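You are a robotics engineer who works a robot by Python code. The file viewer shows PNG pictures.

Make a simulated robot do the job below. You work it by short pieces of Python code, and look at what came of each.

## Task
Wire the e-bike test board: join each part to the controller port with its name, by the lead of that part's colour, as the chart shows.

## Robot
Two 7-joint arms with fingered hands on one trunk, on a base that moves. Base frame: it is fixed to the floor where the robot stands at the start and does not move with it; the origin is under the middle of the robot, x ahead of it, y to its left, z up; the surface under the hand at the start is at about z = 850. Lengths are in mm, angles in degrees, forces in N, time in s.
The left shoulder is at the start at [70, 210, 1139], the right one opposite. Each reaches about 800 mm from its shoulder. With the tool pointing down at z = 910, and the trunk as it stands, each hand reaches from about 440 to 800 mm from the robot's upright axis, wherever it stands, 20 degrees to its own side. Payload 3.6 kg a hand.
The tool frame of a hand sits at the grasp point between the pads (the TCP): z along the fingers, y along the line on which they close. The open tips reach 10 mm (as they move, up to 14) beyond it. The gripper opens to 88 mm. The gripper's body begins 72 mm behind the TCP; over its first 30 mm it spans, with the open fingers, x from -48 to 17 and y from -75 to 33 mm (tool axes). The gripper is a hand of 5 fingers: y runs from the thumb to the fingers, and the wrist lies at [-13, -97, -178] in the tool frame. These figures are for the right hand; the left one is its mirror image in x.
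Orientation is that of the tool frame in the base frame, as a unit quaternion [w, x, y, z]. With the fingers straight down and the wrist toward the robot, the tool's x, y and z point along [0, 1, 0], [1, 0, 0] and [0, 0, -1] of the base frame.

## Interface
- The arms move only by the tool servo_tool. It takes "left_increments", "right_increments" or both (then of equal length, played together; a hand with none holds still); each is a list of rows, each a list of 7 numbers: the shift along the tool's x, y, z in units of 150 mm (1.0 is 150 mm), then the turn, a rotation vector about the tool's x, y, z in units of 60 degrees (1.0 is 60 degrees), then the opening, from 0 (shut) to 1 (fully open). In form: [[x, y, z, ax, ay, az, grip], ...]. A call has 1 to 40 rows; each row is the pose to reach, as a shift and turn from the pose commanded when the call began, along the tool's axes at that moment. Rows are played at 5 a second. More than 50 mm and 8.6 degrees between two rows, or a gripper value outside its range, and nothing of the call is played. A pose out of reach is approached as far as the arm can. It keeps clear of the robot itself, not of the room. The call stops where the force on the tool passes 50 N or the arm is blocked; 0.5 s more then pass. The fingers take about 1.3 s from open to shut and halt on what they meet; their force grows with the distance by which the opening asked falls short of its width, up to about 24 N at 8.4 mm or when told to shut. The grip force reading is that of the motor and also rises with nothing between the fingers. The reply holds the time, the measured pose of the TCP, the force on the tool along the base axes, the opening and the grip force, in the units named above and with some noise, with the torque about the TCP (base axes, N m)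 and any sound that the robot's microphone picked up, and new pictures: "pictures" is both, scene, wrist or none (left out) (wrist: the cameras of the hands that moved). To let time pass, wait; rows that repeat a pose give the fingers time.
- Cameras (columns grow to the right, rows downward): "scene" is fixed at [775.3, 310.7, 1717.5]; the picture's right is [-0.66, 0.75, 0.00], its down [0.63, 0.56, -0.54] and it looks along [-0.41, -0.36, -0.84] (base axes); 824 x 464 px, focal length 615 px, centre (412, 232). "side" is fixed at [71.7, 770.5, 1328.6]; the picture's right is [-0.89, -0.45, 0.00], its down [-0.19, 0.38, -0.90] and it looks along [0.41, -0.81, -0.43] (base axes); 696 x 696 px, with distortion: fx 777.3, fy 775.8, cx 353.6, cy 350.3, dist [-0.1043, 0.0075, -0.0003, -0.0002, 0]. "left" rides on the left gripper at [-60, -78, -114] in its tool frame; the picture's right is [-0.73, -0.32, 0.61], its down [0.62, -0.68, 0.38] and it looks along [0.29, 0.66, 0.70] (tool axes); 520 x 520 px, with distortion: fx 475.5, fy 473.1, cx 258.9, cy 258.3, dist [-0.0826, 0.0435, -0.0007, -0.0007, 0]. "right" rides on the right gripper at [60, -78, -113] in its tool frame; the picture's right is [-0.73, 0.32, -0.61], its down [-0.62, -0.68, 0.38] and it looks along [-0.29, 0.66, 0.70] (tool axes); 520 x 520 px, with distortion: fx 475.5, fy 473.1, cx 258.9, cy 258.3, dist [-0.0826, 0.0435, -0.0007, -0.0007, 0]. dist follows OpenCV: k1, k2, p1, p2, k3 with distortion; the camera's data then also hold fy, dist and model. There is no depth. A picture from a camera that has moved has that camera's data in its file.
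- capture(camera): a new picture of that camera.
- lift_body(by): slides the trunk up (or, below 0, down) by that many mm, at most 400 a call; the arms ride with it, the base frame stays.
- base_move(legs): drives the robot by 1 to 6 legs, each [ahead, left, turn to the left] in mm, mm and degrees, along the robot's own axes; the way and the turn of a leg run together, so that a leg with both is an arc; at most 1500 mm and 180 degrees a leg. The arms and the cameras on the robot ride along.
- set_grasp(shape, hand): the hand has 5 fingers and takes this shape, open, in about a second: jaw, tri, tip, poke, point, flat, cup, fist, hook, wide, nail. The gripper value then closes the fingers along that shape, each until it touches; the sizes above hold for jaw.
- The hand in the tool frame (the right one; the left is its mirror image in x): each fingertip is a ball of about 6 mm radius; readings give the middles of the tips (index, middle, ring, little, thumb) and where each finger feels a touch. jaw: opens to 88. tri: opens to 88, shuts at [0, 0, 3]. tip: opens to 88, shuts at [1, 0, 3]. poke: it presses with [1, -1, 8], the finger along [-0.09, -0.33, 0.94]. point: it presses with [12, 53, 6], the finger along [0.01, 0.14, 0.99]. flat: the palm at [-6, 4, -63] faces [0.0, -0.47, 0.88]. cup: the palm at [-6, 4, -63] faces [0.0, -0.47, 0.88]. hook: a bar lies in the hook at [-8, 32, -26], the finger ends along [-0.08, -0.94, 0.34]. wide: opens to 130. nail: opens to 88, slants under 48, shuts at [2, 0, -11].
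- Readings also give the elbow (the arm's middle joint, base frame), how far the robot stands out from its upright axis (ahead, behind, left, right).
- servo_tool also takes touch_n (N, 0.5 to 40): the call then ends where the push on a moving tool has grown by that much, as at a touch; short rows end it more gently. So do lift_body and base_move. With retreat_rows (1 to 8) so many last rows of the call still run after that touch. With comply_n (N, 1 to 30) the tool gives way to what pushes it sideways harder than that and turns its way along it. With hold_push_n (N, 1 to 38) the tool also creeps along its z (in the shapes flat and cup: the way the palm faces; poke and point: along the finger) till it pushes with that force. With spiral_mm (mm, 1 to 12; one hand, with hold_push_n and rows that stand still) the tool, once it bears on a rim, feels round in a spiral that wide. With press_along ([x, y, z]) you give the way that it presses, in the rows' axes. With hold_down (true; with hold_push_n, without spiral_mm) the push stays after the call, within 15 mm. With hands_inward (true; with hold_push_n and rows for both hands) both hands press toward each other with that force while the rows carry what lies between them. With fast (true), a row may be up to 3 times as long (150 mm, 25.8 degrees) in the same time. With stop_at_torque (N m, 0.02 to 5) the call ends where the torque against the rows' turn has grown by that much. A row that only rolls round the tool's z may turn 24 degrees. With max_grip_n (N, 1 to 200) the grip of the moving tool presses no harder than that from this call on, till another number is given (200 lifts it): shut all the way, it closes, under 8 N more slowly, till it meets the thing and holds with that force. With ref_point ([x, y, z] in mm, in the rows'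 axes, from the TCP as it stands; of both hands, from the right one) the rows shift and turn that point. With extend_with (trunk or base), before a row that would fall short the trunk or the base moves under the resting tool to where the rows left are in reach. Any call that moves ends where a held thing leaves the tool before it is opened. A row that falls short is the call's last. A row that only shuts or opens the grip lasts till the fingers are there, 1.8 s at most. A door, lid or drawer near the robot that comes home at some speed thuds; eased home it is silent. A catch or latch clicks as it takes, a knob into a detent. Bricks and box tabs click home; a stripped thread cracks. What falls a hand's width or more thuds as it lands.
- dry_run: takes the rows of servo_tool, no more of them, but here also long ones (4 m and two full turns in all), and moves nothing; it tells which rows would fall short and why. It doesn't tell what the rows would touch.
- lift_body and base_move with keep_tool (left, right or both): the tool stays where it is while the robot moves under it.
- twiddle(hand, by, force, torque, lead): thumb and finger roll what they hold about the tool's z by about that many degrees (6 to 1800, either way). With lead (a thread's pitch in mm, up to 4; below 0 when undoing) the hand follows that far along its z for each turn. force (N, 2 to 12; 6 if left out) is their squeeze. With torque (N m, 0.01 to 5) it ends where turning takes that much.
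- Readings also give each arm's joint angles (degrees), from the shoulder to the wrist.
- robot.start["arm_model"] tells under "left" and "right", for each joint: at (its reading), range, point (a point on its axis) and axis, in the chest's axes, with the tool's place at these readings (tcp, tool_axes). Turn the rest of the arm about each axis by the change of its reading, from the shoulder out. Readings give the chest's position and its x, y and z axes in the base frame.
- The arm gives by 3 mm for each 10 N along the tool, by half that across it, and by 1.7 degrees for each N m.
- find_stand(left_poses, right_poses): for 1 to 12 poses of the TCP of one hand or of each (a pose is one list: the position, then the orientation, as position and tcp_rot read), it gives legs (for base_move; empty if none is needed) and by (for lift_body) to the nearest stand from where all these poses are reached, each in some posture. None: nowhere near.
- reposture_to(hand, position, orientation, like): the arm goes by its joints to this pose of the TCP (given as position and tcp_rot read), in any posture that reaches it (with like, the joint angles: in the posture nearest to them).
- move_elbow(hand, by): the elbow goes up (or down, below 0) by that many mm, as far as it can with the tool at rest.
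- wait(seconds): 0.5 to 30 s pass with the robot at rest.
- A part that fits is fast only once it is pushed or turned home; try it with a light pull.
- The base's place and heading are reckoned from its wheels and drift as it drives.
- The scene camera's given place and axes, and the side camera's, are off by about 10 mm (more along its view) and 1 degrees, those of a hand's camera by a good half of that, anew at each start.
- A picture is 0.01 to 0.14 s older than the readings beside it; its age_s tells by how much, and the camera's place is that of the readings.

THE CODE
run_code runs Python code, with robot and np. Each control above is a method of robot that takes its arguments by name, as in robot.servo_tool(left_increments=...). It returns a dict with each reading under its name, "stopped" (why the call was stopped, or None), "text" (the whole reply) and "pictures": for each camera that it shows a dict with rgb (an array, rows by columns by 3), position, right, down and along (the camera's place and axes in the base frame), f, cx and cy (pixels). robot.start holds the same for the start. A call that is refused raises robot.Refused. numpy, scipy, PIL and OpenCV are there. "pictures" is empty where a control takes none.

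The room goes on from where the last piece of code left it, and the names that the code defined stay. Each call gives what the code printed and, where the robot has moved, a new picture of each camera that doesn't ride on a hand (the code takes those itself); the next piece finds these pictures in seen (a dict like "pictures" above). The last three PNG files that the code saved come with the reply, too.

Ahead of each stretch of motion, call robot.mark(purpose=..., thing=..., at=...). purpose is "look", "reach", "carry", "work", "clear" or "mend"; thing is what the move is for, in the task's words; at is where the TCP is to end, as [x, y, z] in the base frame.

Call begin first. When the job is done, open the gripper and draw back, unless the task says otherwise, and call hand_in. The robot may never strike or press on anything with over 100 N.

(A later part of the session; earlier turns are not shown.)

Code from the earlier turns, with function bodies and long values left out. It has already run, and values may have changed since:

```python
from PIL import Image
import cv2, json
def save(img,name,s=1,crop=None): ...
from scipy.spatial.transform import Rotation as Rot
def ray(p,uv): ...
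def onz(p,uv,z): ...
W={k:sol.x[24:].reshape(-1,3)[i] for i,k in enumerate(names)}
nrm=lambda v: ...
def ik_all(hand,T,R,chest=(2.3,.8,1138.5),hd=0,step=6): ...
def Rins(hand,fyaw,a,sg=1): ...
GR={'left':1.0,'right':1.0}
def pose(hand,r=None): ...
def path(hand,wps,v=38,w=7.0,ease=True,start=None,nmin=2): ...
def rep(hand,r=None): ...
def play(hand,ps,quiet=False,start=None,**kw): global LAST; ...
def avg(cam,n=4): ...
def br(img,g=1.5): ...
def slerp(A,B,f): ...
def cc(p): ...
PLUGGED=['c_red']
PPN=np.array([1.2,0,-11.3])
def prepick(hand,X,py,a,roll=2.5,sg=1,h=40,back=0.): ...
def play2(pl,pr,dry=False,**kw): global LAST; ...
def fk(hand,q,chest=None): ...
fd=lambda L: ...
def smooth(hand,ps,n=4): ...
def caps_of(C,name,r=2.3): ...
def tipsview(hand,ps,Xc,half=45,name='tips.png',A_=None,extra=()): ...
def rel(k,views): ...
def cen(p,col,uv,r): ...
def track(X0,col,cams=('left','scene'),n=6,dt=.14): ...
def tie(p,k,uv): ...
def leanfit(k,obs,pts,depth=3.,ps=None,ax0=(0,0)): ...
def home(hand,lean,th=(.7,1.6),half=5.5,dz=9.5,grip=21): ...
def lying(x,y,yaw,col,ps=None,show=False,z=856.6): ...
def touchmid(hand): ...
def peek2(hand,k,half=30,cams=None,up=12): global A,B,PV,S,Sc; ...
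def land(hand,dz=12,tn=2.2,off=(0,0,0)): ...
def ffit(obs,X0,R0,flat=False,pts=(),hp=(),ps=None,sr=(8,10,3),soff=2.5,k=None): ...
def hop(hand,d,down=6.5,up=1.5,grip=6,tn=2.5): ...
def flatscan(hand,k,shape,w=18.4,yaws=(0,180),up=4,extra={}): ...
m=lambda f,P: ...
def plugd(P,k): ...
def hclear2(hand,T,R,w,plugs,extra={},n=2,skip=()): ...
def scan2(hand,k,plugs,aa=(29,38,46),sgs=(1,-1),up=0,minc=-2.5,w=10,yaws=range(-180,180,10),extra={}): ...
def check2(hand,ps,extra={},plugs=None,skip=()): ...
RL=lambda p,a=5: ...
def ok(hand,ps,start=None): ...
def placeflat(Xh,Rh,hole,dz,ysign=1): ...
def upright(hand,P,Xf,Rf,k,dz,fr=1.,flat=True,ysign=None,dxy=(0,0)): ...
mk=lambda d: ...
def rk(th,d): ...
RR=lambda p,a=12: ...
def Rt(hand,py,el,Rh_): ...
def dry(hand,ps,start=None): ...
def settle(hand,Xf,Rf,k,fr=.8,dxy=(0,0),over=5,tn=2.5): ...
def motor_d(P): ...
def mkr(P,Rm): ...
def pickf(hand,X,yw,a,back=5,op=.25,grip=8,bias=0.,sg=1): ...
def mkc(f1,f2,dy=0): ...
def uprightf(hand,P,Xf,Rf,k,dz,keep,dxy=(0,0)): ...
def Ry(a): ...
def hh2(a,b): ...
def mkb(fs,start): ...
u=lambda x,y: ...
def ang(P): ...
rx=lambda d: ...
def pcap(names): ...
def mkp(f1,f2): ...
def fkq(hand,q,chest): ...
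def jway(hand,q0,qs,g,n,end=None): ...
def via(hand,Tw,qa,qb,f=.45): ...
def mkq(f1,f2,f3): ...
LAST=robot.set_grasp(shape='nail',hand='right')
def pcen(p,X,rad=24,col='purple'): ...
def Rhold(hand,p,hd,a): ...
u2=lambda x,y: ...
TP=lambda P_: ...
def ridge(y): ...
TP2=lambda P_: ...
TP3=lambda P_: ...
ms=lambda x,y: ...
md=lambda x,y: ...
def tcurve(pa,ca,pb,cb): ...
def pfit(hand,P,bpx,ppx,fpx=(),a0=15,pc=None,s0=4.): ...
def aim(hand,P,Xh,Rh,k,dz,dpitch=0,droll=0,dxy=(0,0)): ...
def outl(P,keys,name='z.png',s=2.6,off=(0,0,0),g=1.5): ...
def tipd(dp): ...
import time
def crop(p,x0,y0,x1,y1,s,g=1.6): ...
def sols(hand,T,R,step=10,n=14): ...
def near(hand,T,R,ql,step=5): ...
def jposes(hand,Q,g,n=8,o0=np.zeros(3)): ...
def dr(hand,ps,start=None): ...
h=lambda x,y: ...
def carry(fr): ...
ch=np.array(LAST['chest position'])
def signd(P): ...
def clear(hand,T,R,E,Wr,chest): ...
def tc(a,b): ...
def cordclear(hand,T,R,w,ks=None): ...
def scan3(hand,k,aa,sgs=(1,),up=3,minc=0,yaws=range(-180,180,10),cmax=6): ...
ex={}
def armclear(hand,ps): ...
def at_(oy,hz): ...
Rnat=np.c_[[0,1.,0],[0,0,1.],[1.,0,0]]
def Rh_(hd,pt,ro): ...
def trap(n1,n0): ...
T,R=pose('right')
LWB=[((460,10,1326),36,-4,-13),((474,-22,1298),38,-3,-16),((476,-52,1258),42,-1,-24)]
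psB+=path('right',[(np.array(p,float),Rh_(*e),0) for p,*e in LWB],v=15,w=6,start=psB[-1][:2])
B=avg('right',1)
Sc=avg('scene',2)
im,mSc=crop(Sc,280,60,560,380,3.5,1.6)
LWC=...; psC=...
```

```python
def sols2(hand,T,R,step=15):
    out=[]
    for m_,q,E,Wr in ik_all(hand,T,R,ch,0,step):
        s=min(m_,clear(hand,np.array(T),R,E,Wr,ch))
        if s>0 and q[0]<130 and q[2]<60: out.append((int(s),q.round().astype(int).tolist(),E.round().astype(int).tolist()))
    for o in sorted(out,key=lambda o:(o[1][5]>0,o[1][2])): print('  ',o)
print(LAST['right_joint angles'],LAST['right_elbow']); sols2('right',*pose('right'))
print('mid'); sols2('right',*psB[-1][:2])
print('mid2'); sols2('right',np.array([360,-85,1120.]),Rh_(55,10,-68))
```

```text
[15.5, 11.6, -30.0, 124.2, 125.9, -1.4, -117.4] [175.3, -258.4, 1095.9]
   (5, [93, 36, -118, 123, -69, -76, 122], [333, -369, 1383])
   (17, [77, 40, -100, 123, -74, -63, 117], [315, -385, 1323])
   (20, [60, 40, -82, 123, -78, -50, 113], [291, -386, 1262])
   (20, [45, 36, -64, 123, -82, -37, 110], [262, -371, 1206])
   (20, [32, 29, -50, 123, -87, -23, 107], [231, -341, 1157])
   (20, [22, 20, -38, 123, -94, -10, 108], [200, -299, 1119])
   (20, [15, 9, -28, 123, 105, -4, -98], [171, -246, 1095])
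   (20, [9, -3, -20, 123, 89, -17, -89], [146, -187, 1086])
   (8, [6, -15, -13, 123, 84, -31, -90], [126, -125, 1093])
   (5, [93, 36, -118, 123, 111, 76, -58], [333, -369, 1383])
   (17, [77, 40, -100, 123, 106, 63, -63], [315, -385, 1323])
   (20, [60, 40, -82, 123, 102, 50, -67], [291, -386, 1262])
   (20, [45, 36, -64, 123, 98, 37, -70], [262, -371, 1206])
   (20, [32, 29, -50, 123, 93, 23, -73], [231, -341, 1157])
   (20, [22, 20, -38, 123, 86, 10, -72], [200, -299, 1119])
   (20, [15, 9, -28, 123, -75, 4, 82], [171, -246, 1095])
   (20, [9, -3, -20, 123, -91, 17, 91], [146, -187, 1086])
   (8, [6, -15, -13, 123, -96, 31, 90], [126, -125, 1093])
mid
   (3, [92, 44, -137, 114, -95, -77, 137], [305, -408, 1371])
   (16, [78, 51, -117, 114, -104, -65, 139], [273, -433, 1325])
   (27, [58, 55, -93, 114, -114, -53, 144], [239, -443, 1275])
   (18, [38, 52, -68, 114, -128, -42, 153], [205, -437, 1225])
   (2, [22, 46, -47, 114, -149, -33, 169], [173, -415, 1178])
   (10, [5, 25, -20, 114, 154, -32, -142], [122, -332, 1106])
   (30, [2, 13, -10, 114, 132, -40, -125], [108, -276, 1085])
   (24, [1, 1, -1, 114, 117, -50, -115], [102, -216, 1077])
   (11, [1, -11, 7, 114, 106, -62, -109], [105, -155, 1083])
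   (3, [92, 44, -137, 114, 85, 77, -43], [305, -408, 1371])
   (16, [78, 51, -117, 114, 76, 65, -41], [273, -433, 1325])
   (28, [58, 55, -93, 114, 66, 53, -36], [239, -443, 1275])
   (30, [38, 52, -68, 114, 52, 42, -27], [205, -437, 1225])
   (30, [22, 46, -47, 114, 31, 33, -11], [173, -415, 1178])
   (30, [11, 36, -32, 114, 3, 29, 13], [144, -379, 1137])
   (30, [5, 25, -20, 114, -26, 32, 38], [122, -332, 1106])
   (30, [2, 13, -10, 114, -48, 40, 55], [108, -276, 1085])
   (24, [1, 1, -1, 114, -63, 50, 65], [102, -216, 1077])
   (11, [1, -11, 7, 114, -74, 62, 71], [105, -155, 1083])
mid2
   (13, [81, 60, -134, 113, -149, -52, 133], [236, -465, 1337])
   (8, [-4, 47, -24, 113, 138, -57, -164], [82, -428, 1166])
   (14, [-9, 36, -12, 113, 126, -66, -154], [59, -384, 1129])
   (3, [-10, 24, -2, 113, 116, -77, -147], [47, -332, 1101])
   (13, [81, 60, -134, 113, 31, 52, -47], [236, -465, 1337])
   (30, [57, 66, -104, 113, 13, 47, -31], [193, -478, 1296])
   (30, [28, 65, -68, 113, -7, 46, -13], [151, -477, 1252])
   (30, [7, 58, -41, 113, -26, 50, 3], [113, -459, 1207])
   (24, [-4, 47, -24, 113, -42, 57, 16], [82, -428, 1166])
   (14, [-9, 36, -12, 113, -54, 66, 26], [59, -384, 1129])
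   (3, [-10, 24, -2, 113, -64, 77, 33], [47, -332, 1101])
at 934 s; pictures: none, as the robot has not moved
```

```python
LAST=robot.move_elbow(hand='right',by=140); rep('right'); print(LAST['right_elbow'])
T,R=pose('right')
psB=[(T+[-5,1,-3],R,0),(T+[-15,2,-8],R,0),(T+[-25,3,-13],R,0),(T+[-30,4,-18],R,0),(T+[-31,3,-25],R,0)]
psB+=path('right',[(np.array(p,float),Rh_(*e),0) for p,*e in LWB],v=15,w=6,start=psB[-1][:2])
LWC=[((440,-72,1190),50,2,-45),((360,-85,1120),52,8,-68),((290,-95,1052),42,16,-84),((245,-98,995),26,23,-90),((226,-99,950),14,27,-90)]
psC=path('right',[(np.array(p,float),Rh_(*e),0) for p,*e in LWC],v=28,w=7,start=psB[-1][:2])
R14=Rh_(14,27,-90)
print(dr('right',psB+psC+[(np.array([222,-99,898.]),R14,0),(np.array([187,-100,893.]),R14,0)]))
```

```text
t 934.9 right pos [484.7, 21.4, 1368.1] F [-0.2, -0.3, 0.0] M [0.04, 0.02, -0.02] w 8.2 gf 3.7 q [15.5, 11.6, -30.0, 124.2, 125.9, -1.4, -117.4] chest 1383.8 stopped None
   > right_touch: [[3.4, 5.6, -10.3], -, -, -, [1.8, -7.6, -11.5]]
   > right hand out of reach, approached as far as the arm can: row 1
[175.3, -258.4, 1095.9]
right hand would fall short: row 33, 34 (row 33: joint 7 at its end (1 is at the shoulder); short by 52.0 mm and 1.0 degrees; another posture of the arm reaches the last pose; with extend_with the robot looks for a place from which the rows are in reach)
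at 935 s; pictures: scene, side
```

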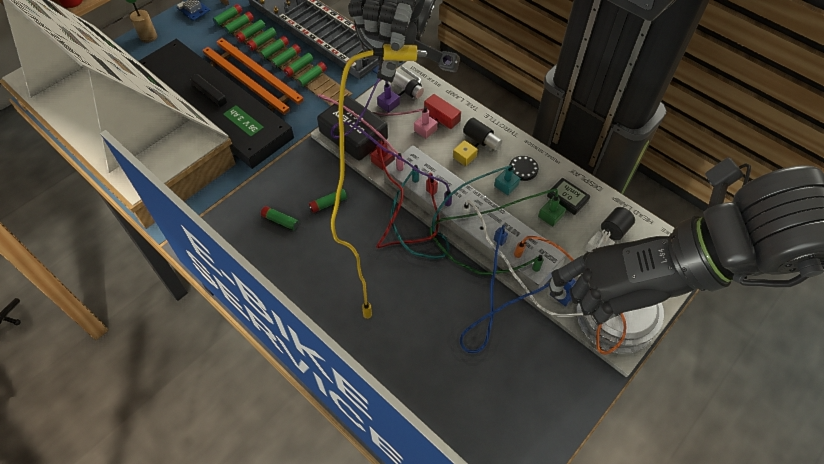

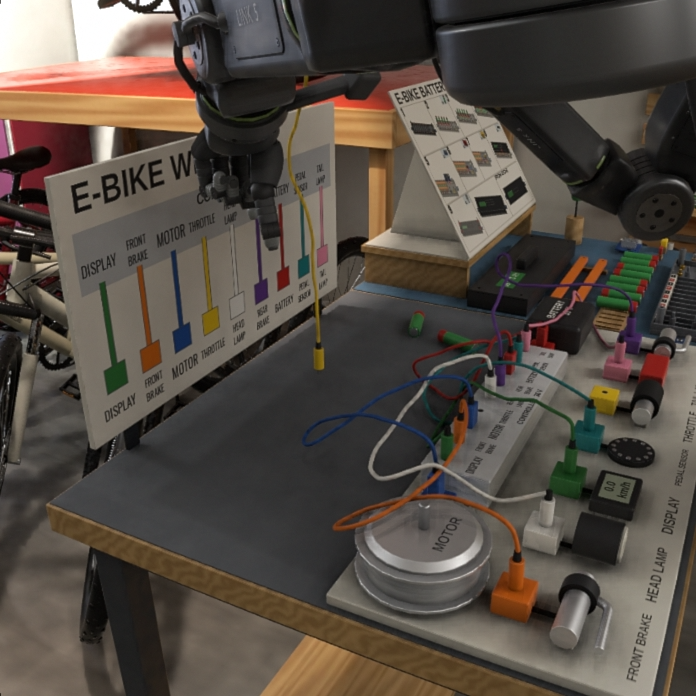

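```python
q0=np.array(LAST['right_joint angles'])
def eul(R): return Rot.from_matrix(R@Rnat.T).as_euler('ZYX',degrees=True).round()
print(eul(fk('right',q0,ch)[1]),eul(fk('right',q0+[0,0,0,0,0,20,0],ch)[1]),eul(fk('right',q0+[0,0,0,0,-40,20,40],ch)[1]))
T,R=pose('right'); tail=[(np.array([222,-99,898.]),R14,0),(np.array([187,-100,893.]),R14,0)]
cands=[]
for E in [[(45,-6,-12),(58,-8,-14),(66,-6,-20),(70,0,-30),(68,6,-50),(58,10,-70)],
          [(44,-10,-12),(54,-16,-14),(62,-16,-20),(66,-10,-30),(66,0,-50),(58,8,-70)],
          [(45,0,-12),(56,4,-14),(64,6,-20),(68,8,-30),(66,10,-50),(58,12,-70)],
          [(42,-14,-12),(50,-24,-14),(56,-26,-20),(60,-18,-30),(62,-5,-50),(56,6,-70)]]:
    Ps=[(455,24,1345),(460,10,1326),(474,-22,1298),(476,-52,1258),(440,-72,1190),(360,-85,1120)]
    wp=[(np.array(p,float),Rh_(*e),0) for p,e in zip(Ps,E)]+[(np.array(p,float),Rh_(*e),0) for p,*e in LWC[2:]]
    pa=path('right',wp[:4],v=14,w=6); pb=path('right',wp[4:],v=28,w=7,start=pa[-1][:2]); cands.append((pa,pb))
    print(len(pa),len(pb),dr('right',(pa+pb+tail)[:40])[:150])
```

```text
[ 35.  -4. -12.] [20.  3. -1.] [20. -9.  1.]
14 17 right hand would fall short: row 32, 33 (row 32: joint 7 at its end (1 is at the shoulder); short by 50.0 mm and 1.0 degrees; another posture of the a
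13 17 right hand would fall short: row 31, 32 (row 31: joint 7 at its end (1 is at the shoulder); short by 51.0 mm and 1.0 degrees; another posture of the a
13 16 right hand would fall short: row 30, 31 (row 30: joint 7 at its end (1 is at the shoulder); short by 50.0 mm and 1.0 degrees; another posture of the a
13 17 right hand would fall short: row 31, 32 (row 31: joint 7 at its end (1 is at the shoulder); short by 52.0 mm and 1.0 degrees; another posture of the a
at 935 s; pictures: scene, side
```

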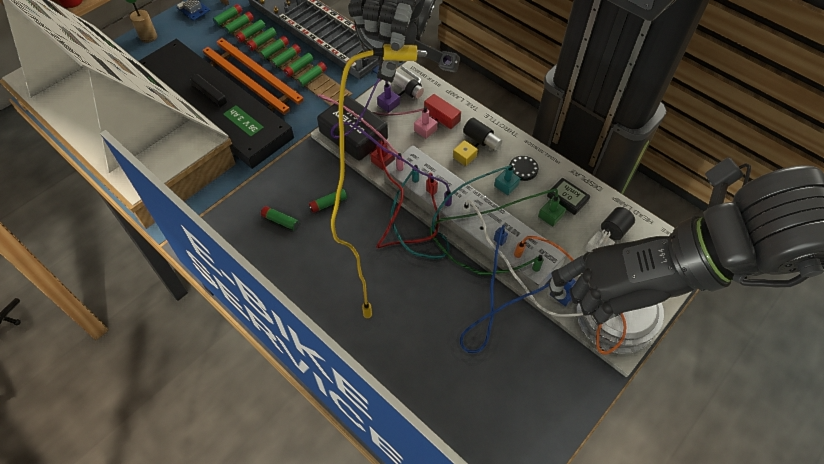

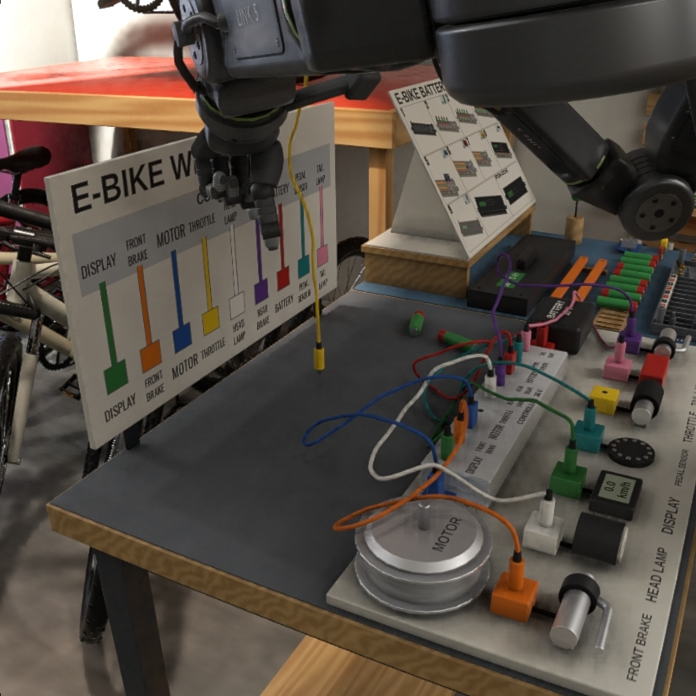

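```python
cands=[]
for E in [[(22,-4,-8),(15,-6,-6),(14,-8,-8),(18,-8,-16),(36,-2,-42),(48,8,-68)],
          [(24,-6,-10),(20,-8,-10),(20,-8,-12),(24,-6,-20),(40,0,-44),(50,8,-68)],
          [(22,0,-8),(12,0,-6),(8,-2,-8),(12,-4,-16),(30,0,-42),(45,8,-68)],
          [(26,-4,-10),(22,-4,-10),(22,-4,-14),(26,-2,-22),(40,2,-45),(50,8,-68)]]:
    Ps=[(455,24,1345),(460,10,1326),(474,-22,1298),(476,-52,1258),(440,-72,1190),(360,-85,1120)]
    wp=[(np.array(p,float),Rh_(*e),0) for p,e in zip(Ps,E)]+[(np.array(p,float),Rh_(*e),0) for p,*e in LWC[2:]]
    pa=path('right',wp[:4],v=14,w=6); pb=path('right',wp[4:],v=28,w=7,start=pa[-1][:2]); cands.append((pa,pb))
    print(len(pa),len(pb),dr('right',(pa+pb+tail)[:40])[:150])
```

```text
13 19 every row is in reach
13 18 right hand would fall short: row 32, 33 (row 32: joint 7 at its end (1 is at the shoulder); short by 50.0 mm and 1.0 degrees; another posture of the a
13 19 every row is in reach
13 18 right hand would fall short: row 32, 33 (row 32: joint 7 at its end (1 is at the shoulder); short by 52.0 mm and 1.0 degrees; another posture of the a
at 935 s; pictures: scene, side
```

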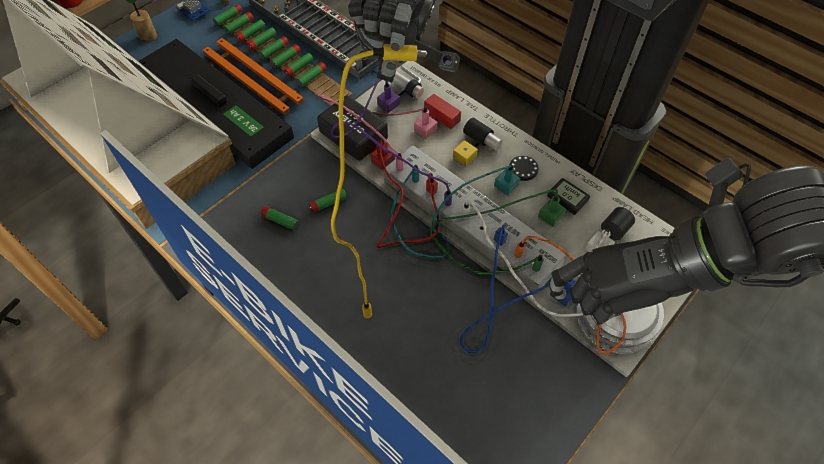

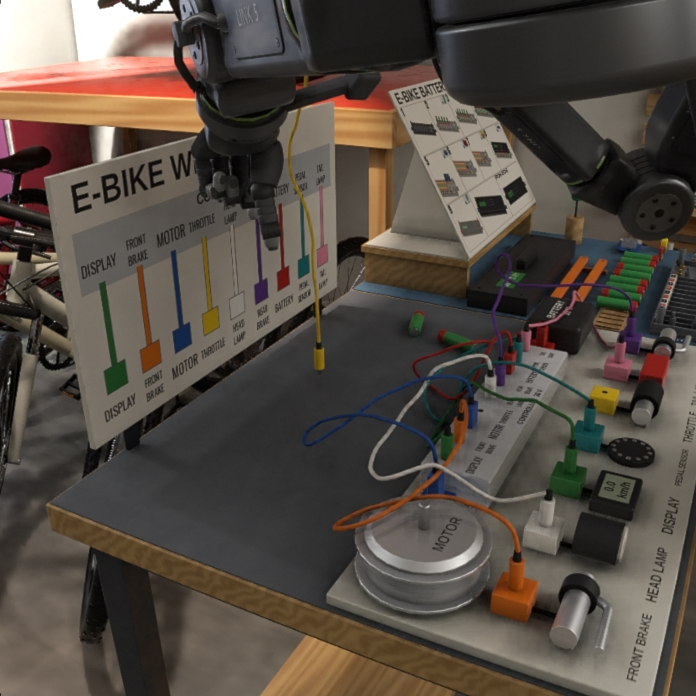

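```python
E=[(22,-2,-8),(13,-3,-6),(10,-5,-8),(14,-6,-16),(32,-1,-42),(46,8,-68)]
Ps=[(462,34,1347),(468,25,1326),(482,-6,1298),(483,-38,1258),(445,-66,1190),(362,-85,1120)]
wp=[(np.array(p,float),Rh_(*e),0) for p,e in zip(Ps,E)]+[(np.array(p,float),Rh_(*e),0) for p,*e in LWC[2:]]
pa=path('right',wp[:4],v=12,w=5); pb=path('right',wp[4:],v=28,w=7,start=pa[-1][:2])
check2('right',pa+pb,ex)
if ok('right',pa+pb+tail): play('right',pa+pb[:4],max_grip_n=8)
B=avg('right',1); S=avg('side',2); Sc=avg('scene',2); save(br(B['rgb'],1.4),'b.png',1.2)
im,mSc=crop(Sc,280,60,560,380,3.5,1.6); Image.fromarray(im).save('a.png')
```

```text
right 34 margin [19, 17, 16, 17, 18, 20, 21, 22, 23, 24, 24, 25, 25, 26, 26, 26, 27, 27, 28, 29, 29, 28, 28, 27, 26, 24, 22, 20, 18, 17, 17, 19, 21, 22]
  clear [((32.8, 'pu_17', 79), 29), ((37.2, 'pu_16', 79), 28), ((38.9, 'pu_8', 79), 22), ((38.9, 'pu_8', 79), 23)]
every row is in reach
t 940.0 right pos [457.1, -59.7, 1205.7] F [-0.2, 0.4, 0.2] M [0.02, 0.02, 0.02] w 7.6 gf 3.2 q [20.4, 50.2, -59.1, 115.9, 48.2, 39.7, -50.5] chest 1383.9 stopped None
   > right_touch: [[3.0, 4.7, -10.4], -, -, -, [2.2, -8.4, -9.0]]
   > right joints allow a turn about the tool's z of: [190.0, -160.0]
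at 940 s; pictures: scene, side, b.png, a.png
```

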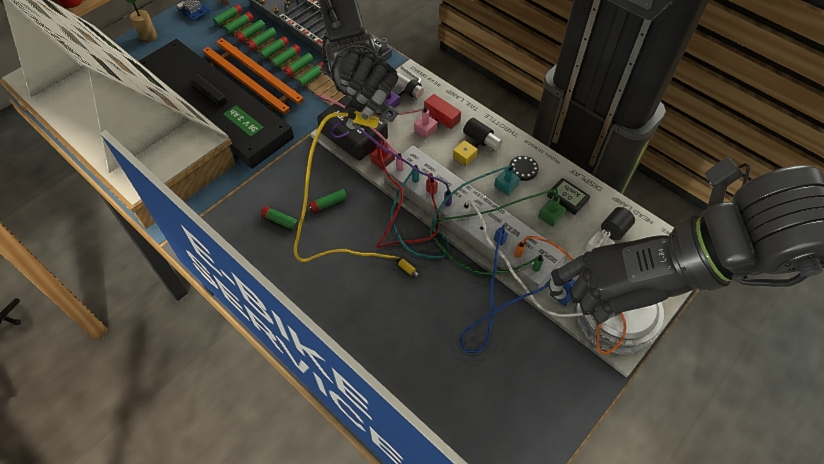

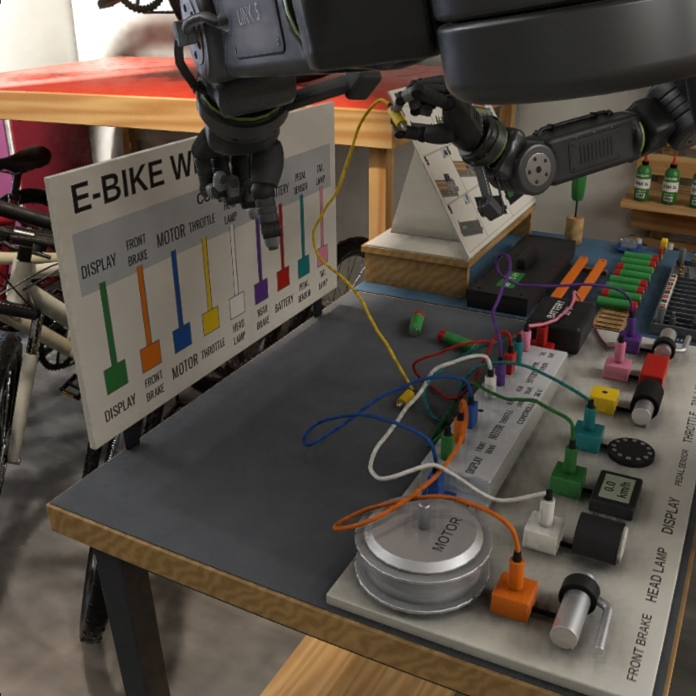

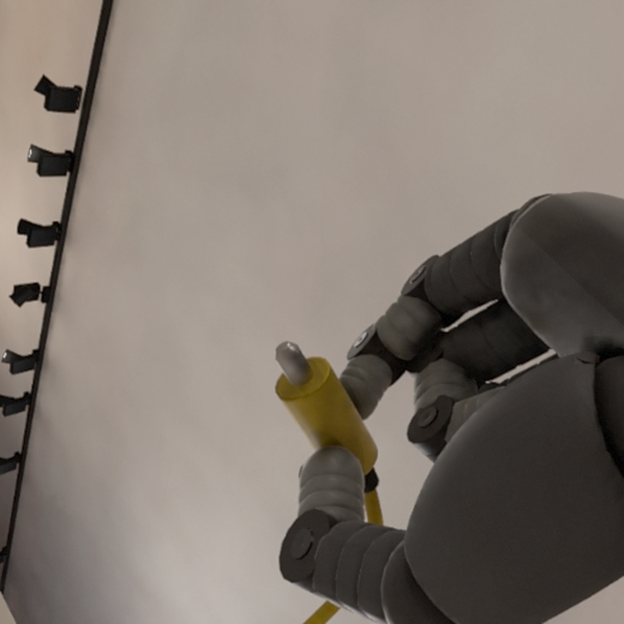

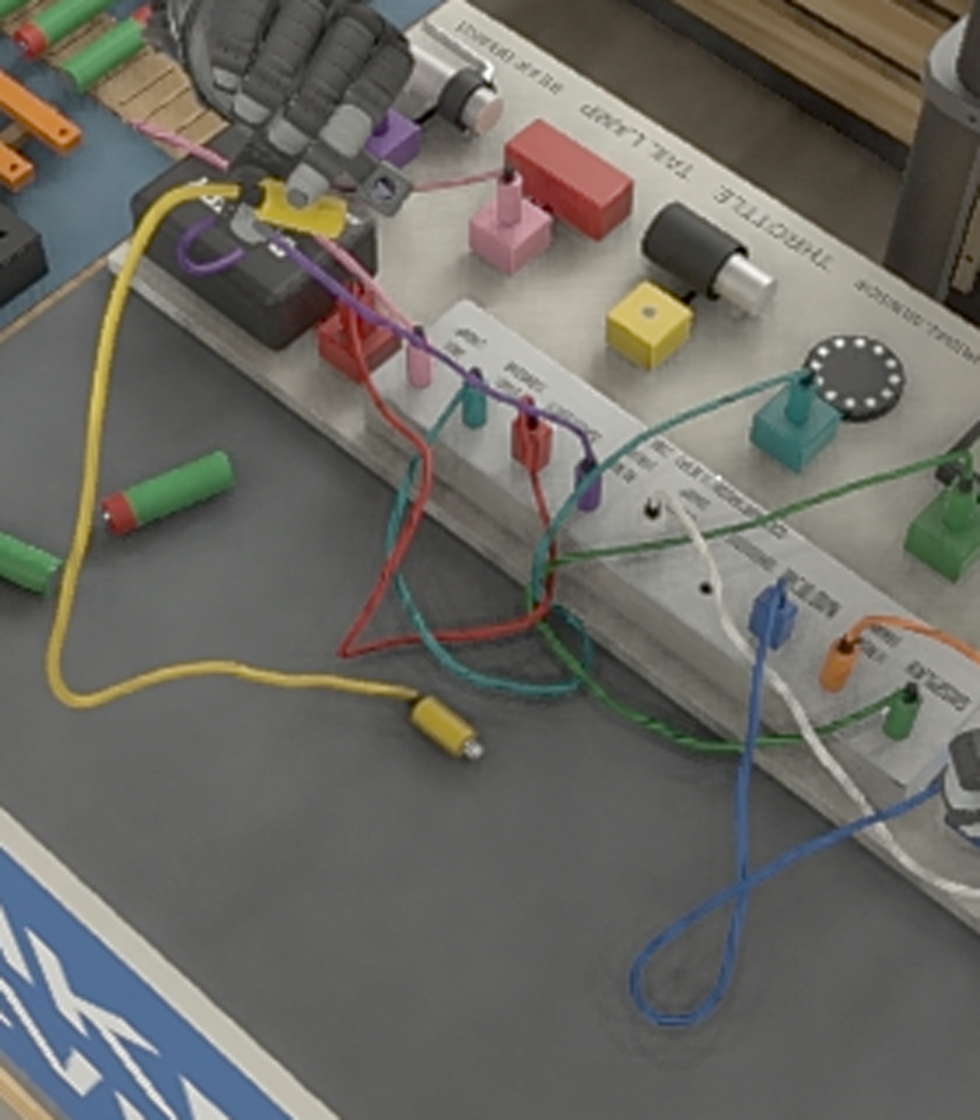

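```python
T,R=pose('right'); print(eul(R)); TL,RL=pose('left')
print('twin',onz(cc(Sc),mSc(443,727),856.5))
for hd in (-20,-30,-45):
    Rl=Rins('left',hd,28); Tl=np.array([505,30,975.])-Rl@[-2,-1,-12.5]
    print(hd,hclear2('left',Tl,Rl,30,PLUGGED,ex,2)); 
Rl=Rins('left',-30,28); print('left pinch'); sols2('left',np.array([515,25,970.]),Rl)
print('left p_yellow'); sols2('left',W['p_yellow']+[0,0,18]-Rl@(PPN*[-1,1,1]),Rl)
print(LAST['left_joint angles'],LAST['left_elbow'])
for e in [(35,-4,-12),(50,-10,-10),(55,-20,-10)]:
    print(e); sols2('right',np.array([470,40,1440.]),Rh_(*e))
```

```text
[ 28.  -3. -36.]
twin [413.98 -26.04 856.5 ]
-20 [(45.4, 'bl_10', 77), (51.2, 'bl_4', 75)]
-30 [(61.2, 'bl_10', 75), (62.5, 'bl_9', 75)]
-45 [(87.0, 'bl_9', 75), (87.2, 'bl_6', 75)]
left pinch
   (4, [80, 24, -142, 84, -102, -35, 110], [347, 320, 1310])
   (19, [72, 31, -127, 84, -119, -25, 118], [324, 349, 1281])
   (15, [62, 36, -110, 84, -148, -18, 137], [297, 367, 1249])
   (11, [38, 36, -73, 84, 130, -21, -160], [237, 369, 1180])
   (23, [27, 32, -55, 84, 108, -30, -149], [207, 352, 1148])
   (26, [19, 25, -40, 84, 95, -40, -145], [182, 324, 1121])
   (26, [13, 17, -26, 84, 84, -51, -145], [161, 288, 1100])
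   (20, [10, 8, -14, 84, 74, -61, -148], [147, 246, 1088])
   (10, [8, -2, -3, 84, 65, -70, -152], [141, 200, 1084])
   (2, [9, -11, 9, 84, 55, -79, -157], [143, 154, 1090])
   (4, [80, 24, -142, 84, 78, 35, -70], [347, 320, 1310])
   (19, [72, 31, -127, 84, 61, 25, -62], [324, 349, 1281])
   (37, [62, 36, -110, 84, 32, 18, -43], [297, 367, 1249])
   (54, [50, 38, -91, 84, -13, 16, -7], [267, 374, 1214])
   (54, [38, 36, -73, 84, -50, 21, 20], [237, 369, 1180])
   (50, [27, 32, -55, 84, -72, 30, 31], [207, 352, 1148])
   (40, [19, 25, -40, 84, -85, 40, 35], [182, 324, 1121])
   (30, [13, 17, -26, 84, -96, 51, 35], [161, 288, 1100])
   (20, [10, 8, -14, 84, -106, 61, 32], [147, 246, 1088])
   (10, [8, -2, -3, 84, -115, 70, 28], [141, 200, 1084])
   (2, [9, -11, 9, 84, -125, 79, 23], [143, 154, 1090])
left p_yellow
   (3, [46, 6, -143, 102, -55, -59, 39], [274, 227, 1154])
   (14, [38, 15, -132, 102, -60, -49, 31], [241, 268, 1135])
   (27, [29, 22, -119, 102, -63, -39, 23], [198, 299, 1118])
   (30, [17, 26, -105, 102, -64, -28, 13], [147, 318, 1106])
   (30, [5, 27, -89, 102, -61, -18, -1], [92, 324, 1098])
   (27, [-8, 26, -74, 102, -35, -9, -37], [37, 317, 1096])
   (13, [-19, 21, -60, 102, 40, -9, -121], [-15, 297, 1100])
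   (0, [-29, 14, -47, 102, 61, -19, -153], [-60, 265, 1109])
   (3, [46, 6, -143, 102, 125, 59, -141], [274, 227, 1154])
   (14, [38, 15, -132, 102, 120, 49, -149], [241, 268, 1135])
   (14, [29, 22, -119, 102, 117, 39, -157], [198, 299, 1118])
   (5, [17, 26, -105, 102, 116, 28, -167], [147, 318, 1106])
   (18, [-8, 26, -74, 102, 145, 9, 143], [37, 317, 1096])
   (13, [-19, 21, -60, 102, -140, 9, 59], [-15, 297, 1100])
   (0, [-29, 14, -47, 102, -119, 19, 27], [-60, 265, 1109])
[49.0, 83.0, -59.2, 124.6, 89.0, -43.8, -7.1] [129.4, 510.3, 1355.9]
(35, -4, -12)
   (7, [102, 35, -112, 129, -56, -73, 116], [333, -362, 1426])
   (15, [86, 38, -96, 129, -58, -62, 108], [328, -376, 1361])
   (15, [69, 37, -78, 129, -60, -50, 100], [315, -373, 1295])
   (15, [54, 33, -62, 129, -58, -38, 90], [296, -354, 1234])
   (15, [41, 25, -49, 129, -51, -27, 75], [272, -321, 1180])
   (15, [31, 16, -39, 129, -31, -17, 47], [245, -275, 1139])
   (15, [24, 5, -30, 129, 11, -15, -4], [216, -221, 1113])
   (15, [18, -7, -23, 129, 44, -22, -43], [187, -161, 1104])
   (3, [13, -19, -17, 129, 56, -32, -63], [161, -100, 1111])
   (7, [102, 35, -112, 129, 124, 73, -64], [333, -362, 1426])
   (15, [86, 38, -96, 129, 122, 62, -72], [328, -376, 1361])
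   (15, [69, 37, -78, 129, 120, 50, -80], [315, -373, 1295])
   (15, [54, 33, -62, 129, 122, 38, -90], [296, -354, 1234])
   (15, [41, 25, -49, 129, 129, 27, -105], [272, -321, 1180])
   (15, [31, 16, -39, 129, 149, 17, -133], [245, -275, 1139])
   (15, [18, -7, -23, 129, -136, 22, 137], [187, -161, 1104])
   (3, [13, -19, -17, 129, -124, 32, 117], [161, -100, 1111])
(50, -10, -10)
   (11, [99, 36, -113, 121, -75, -69, 141], [330, -370, 1414])
   (23, [83, 40, -96, 121, -80, -56, 137], [322, -383, 1352])
   (23, [67, 39, -77, 121, -86, -43, 135], [308, -380, 1289])
   (23, [52, 34, -61, 121, -93, -30, 135], [290, -361, 1231])
   (23, [40, 27, -47, 121, -104, -17, 140], [268, -329, 1180])
   (23, [25, 6, -26, 121, 111, -13, -88], [221, -230, 1116])
   (17, [20, -6, -18, 121, 95, -26, -79], [199, -170, 1107])
   (4, [17, -18, -11, 121, 88, -39, -78], [179, -110, 1114])
   (11, [99, 36, -113, 121, 105, 69, -39], [330, -370, 1414])
   (23, [83, 40, -96, 121, 100, 56, -43], [322, -383, 1352])
   (23, [67, 39, -77, 121, 94, 43, -45], [308, -380, 1289])
   (23, [52, 34, -61, 121, 87, 30, -45], [290, -361, 1231])
   (23, [40, 27, -47, 121, 76, 17, -40], [268, -329, 1180])
   (23, [31, 17, -35, 121, 23, 6, 6], [245, -284, 1141])
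   (23, [25, 6, -26, 121, -69, 13, 92], [221, -230, 1116])
   (17, [20, -6, -18, 121, -85, 26, 101], [199, -170, 1107])
   (4, [17, -18, -11, 121, -92, 39, 102], [179, -110, 1114])
(55, -20, -10)
   (3, [95, 32, -113, 113, -86, -78, 149], [343, -351, 1396])
   (15, [81, 35, -97, 113, -94, -65, 149], [332, -364, 1338])
   (20, [66, 35, -79, 113, -103, -53, 151], [316, -362, 1280])
   (15, [52, 31, -63, 113, -115, -41, 157], [296, -346, 1225])
   (2, [41, 24, -49, 113, -133, -30, 169], [272, -316, 1178])
   (1, [32, 15, -37, 113, -163, -23, -167], [248, -274, 1141])
   (4, [25, 5, -27, 113, 159, -23, -134], [224, -223, 1118])
   (16, [21, -6, -19, 113, 131, -31, -111], [202, -167, 1109])
   (4, [17, -18, -11, 113, 113, -42, -99], [183, -110, 1116])
   (3, [95, 32, -113, 113, 94, 78, -31], [343, -351, 1396])
   (15, [81, 35, -97, 113, 86, 65, -31], [332, -364, 1338])
   (28, [66, 35, -79, 113, 77, 53, -29], [316, -362, 1280])
   (31, [52, 31, -63, 113, 65, 41, -23], [296, -346, 1225])
   (31, [41, 24, -49, 113, 47, 30, -11], [272, -316, 1178])
   (31, [32, 15, -37, 113, 17, 23, 13], [248, -274, 1141])
   (27, [25, 5, -27, 113, -21, 23, 46], [224, -223, 1118])
   (16, [21, -6, -19, 113, -49, 31, 69], [202, -167, 1109])
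   (4, [17, -18, -11, 113, -67, 42, 81], [183, -110, 1116])
at 940 s; pictures: none, as the robot has not moved
```

```python
T,R=pose('right')
LWr=[((440,-35,1270),38,-8,-24),((428,-10,1335),48,-14,-14),((436,10,1385),53,-17,-10),((470,38,1440),55,-18,-10)]
pr=path('right',[(np.array(p,float),Rh_(*e),0) for p,*e in LWr],v=15,w=5)
Rl=Rins('left',-30,28); fl=nrm(Rl[:,2]*[1,1,0]); Xe=np.array([517,34,974.])
Tl=Xe-Rl@[-2,-1,-12.5]-fl*70
TL,RL=pose('left')
pl=path('left',[(np.array([440,190,1090.]),slerp(RL,Rl,.5),.5),(Tl-fl*25+[0,10,25],slerp(RL,Rl,.95),.38),(Tl,Rl,.36)],v=22,w=6.5)
print(len(pr),len(pl)); check2('left',pl,ex); check2('right',pr,ex)
Ty=W['p_yellow']+[0,0,18]-Rl@(PPN*[-1,1,1])
print('L',dr('left',pl+path('left',[(Tl+fl*70,Rl,0),(np.array([400,-30,1030.]),Rl,0),(np.array([250,-95,1015.]),Rl,0),(Ty+[10,0,50],Rl,0),(Ty-[0,0,8],Rl,0)],v=45,start=pl[-1][:2]))[:200])
Tm,Rm=prepick('right',(540,-20),90,29,2,1,0)
pd=path('right',[(np.array([520,-20,1300.]),Rh_(35,5,-10),0),(np.array([540,-30,1100.]),Rh_(15,35,-10),0),(Tm+[0,0,70],slerp(Rh_(15,35,-10),Rm,.85),0),(Tm,Rm,0)],v=45,w=8,start=pr[-1][:2])
print('R',len(pd),dr('right',pr+pd)[:200])
```

```text
20 18
left 18 margin [19, 18, 18, 18, 18, 18, 19, 20, 22, 23, 26, 28, 31, 35, 38, 43, 47, 49]
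  clear [((55.4, 'bl_10', 75), 17), ((56.3, 'wh_11', 79), 16), ((58.0, 'wh_11', 79), 15), ((66.3, 'wh_11', 78), 14)]
right 20 margin [28, 27, 26, 25, 25, 24, 23, 23, 22, 22, 22, 22, 22, 23, 24, 25, 26, 27, 29, 29]
  clear [((85.1, 'pu_8', 71), 0), ((93.1, 'pu_8', 71), 1), ((101.1, 'pu_8', 71), 2), ((109.3, 'pu_8', 71), 3)]
L every row is in reach
R 19 every row is in reach
at 941 s; pictures: scene, side
```

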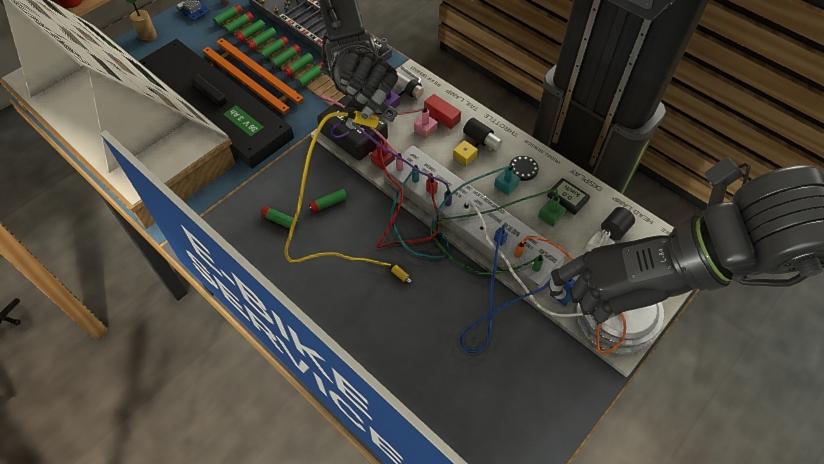

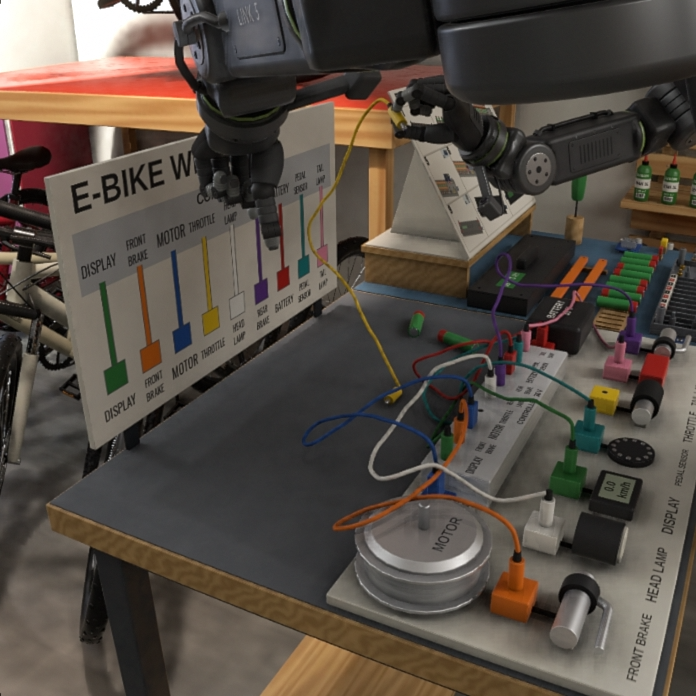

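```python
robot.mark(purpose='reach',thing='yellow lead, hanging second plug (left hand)',at=(Tl+fl*70).round().tolist())
pl2=[(TL,RL,GR['left'])]*2+pl
play2(pl2,pr,max_grip_n=8)
A=avg('left',1); B=avg('right',1); S=avg('side',1); Sc=avg('scene',1)
Image.fromarray(np.hstack([cv2.resize(br(A['rgb'],1.4),(800,800)),cv2.resize(br(B['rgb'],1.4),(800,800))])).save('b.png')
```

```text
t 946.5 left pos [464.5, 63.0, 970.7] F [0.0, -0.8, -0.3] M [0.02, 0.03, 0.04] w 31.8 gf 0.0 q [21.0, 43.0, -56.8, 95.9, 112.9, -25.2, -151.3] chest 1383.4 stopped None
   > right_touch: [[3.3, 5.2, -9.4], -, -, -, [2.4, -7.9, -10.1]]
   > left joints allow a turn about the tool's z of: [130.0, -120.0]
   > right joints allow a turn about the tool's z of: [110.0, -250.0]
t 946.5 right pos [468.2, 36.3, 1439.2] F [-0.3, -0.5, 0.2] M [-0.04, -0.01, -0.02] w 8.1 gf 3.3 q [46.7, 30.0, -56.2, 115.6, 61.5, 33.1, -21.2] chest 1383.4 stopped None
   > right_touch: [[3.3, 5.2, -9.4], -, -, -, [2.4, -7.9, -10.1]]
   > left joints allow a turn about the tool's z of: [130.0, -120.0]
   > right joints allow a turn about the tool's z of: [110.0, -250.0]
at 947 s; pictures: scene, side, b.png
```

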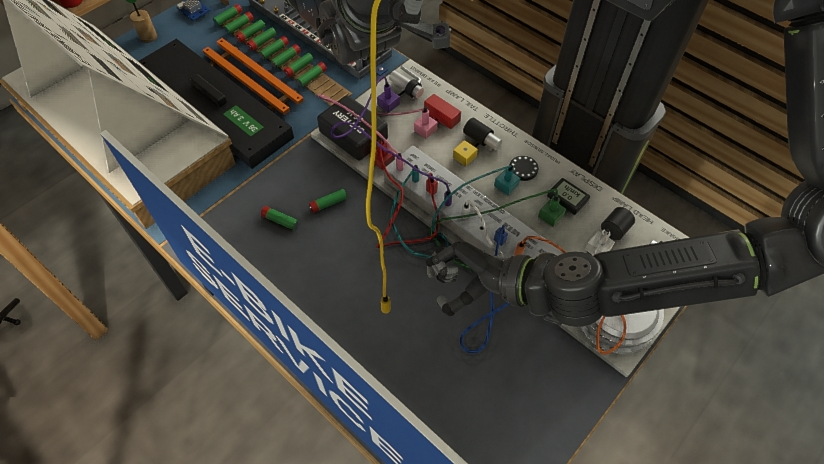

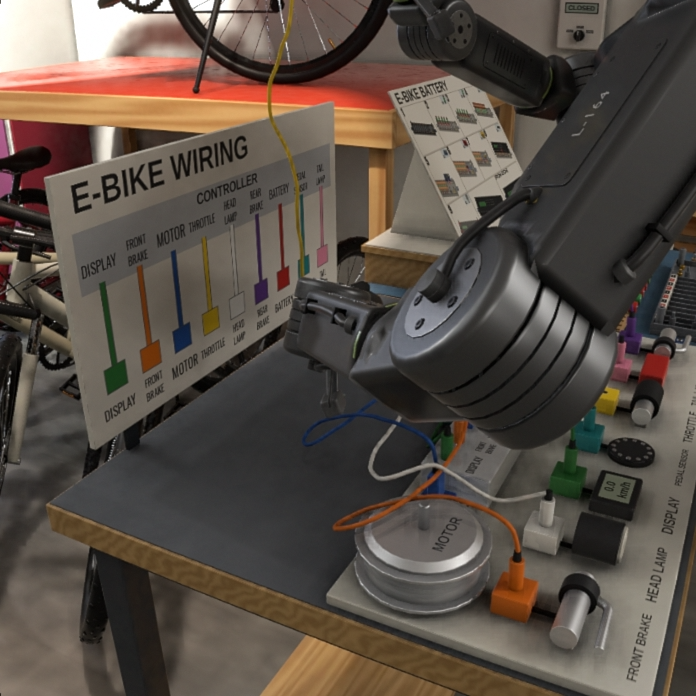

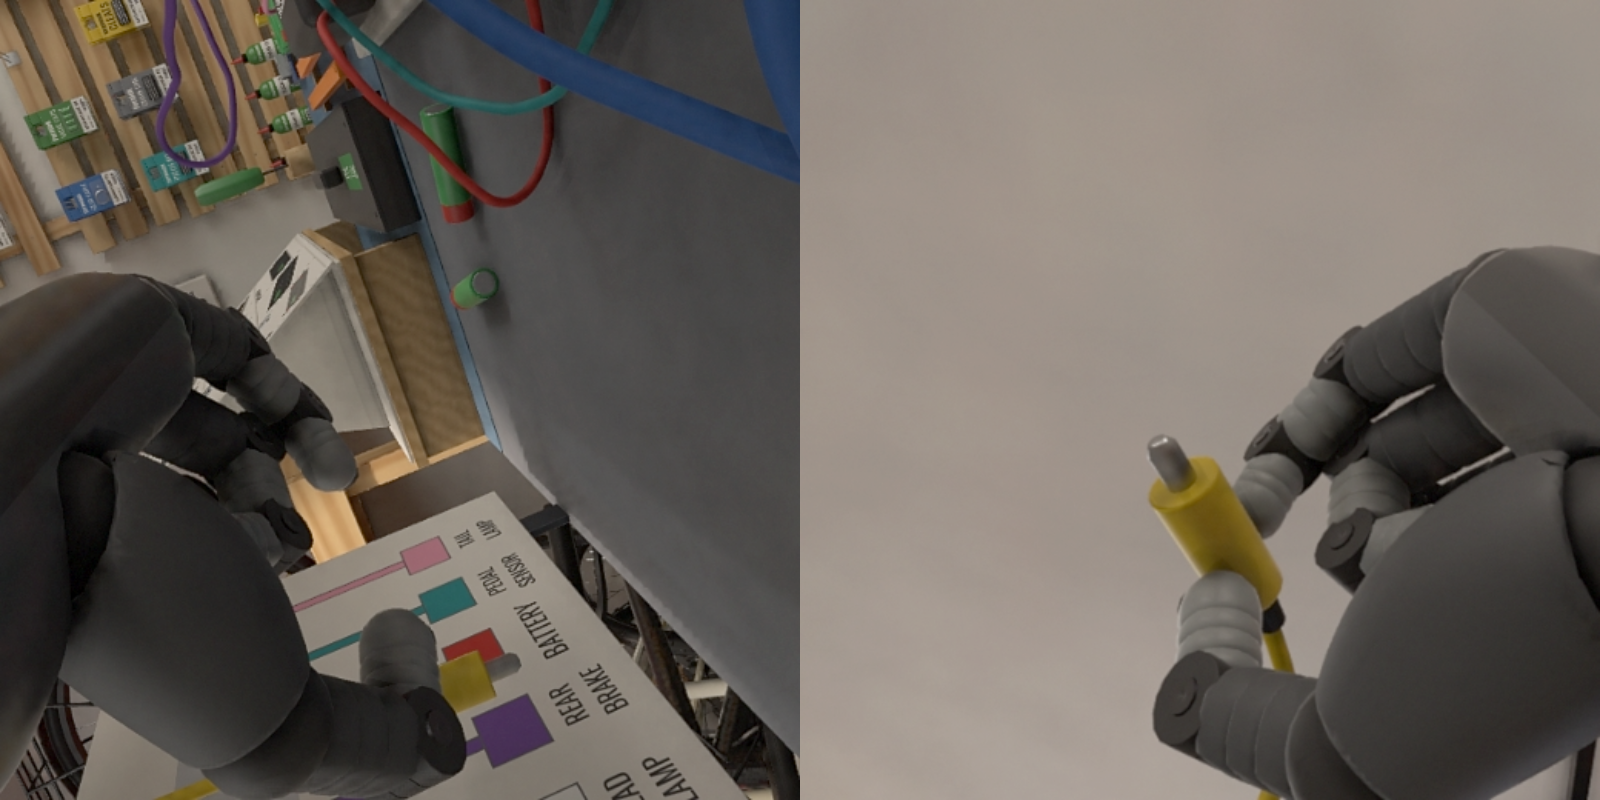

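```python
fr=[]; FA=[]; FS=[]
for i in range(4):
    p=avg('left',1); p2=avg('scene',1); FA.append(p); FS.append(p2)
    a_,mA=crop(p,260,380,370,490,4,1.5); b_,mSc=crop(p2,360,278,415,333,8,1.5)
    fr.append(np.vstack([a_,b_])); time.sleep(.3)
Image.fromarray(np.hstack(fr)).save('a.png')
```

```text
at 948 s; pictures: a.png
```

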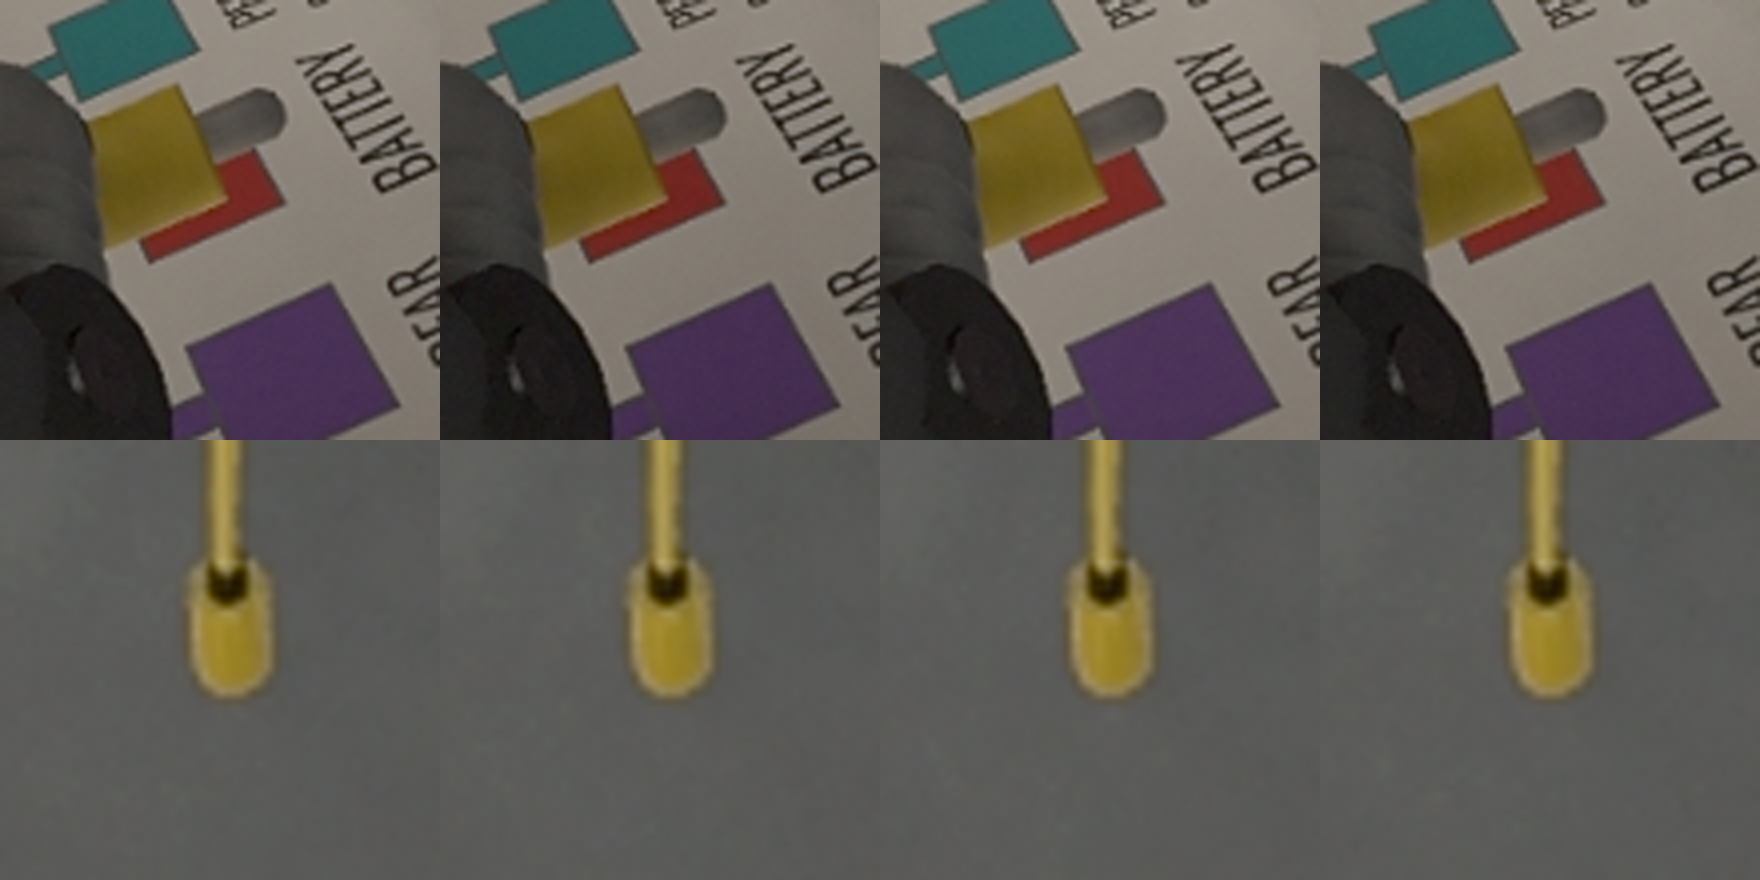

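```python
def twin_from(Ap,Sp,face_px,ctr_px):
    # face centre in the hand picture, body centre in the scene picture; plug upright
    o1,d1=ray(cc(Ap),face_px); o1=o1+[0,0,14.3]; o2,d2=ray(cc(Sp),ctr_px); M=np.zeros((3,3)); b=np.zeros(3)
    for o,d in((o1,d1),(o2,d2)): Pm=np.eye(3)-np.outer(d,d); M+=Pm; b+=Pm@o
    X=np.linalg.solve(M,b); print('miss',np.linalg.norm(np.cross(X-o1,d1)).round(1)); return X
X1=twin_from(FA[0],FS[0],mA(203,143),mSc(230,625-440)); print(X1)
im,m1=crop(A,260,380,370,490,4,1.5); im2,m2=crop(Sc,360,278,415,333,8,1.5); Image.fromarray(np.hstack([im,im2])).save('a.png')
print(A.get('age_s'),Sc.get('age_s'))
```

```text
miss 1.1
[517.27  36.95 971.87]
0.034 0.046
at 948 s; pictures: a.png
```

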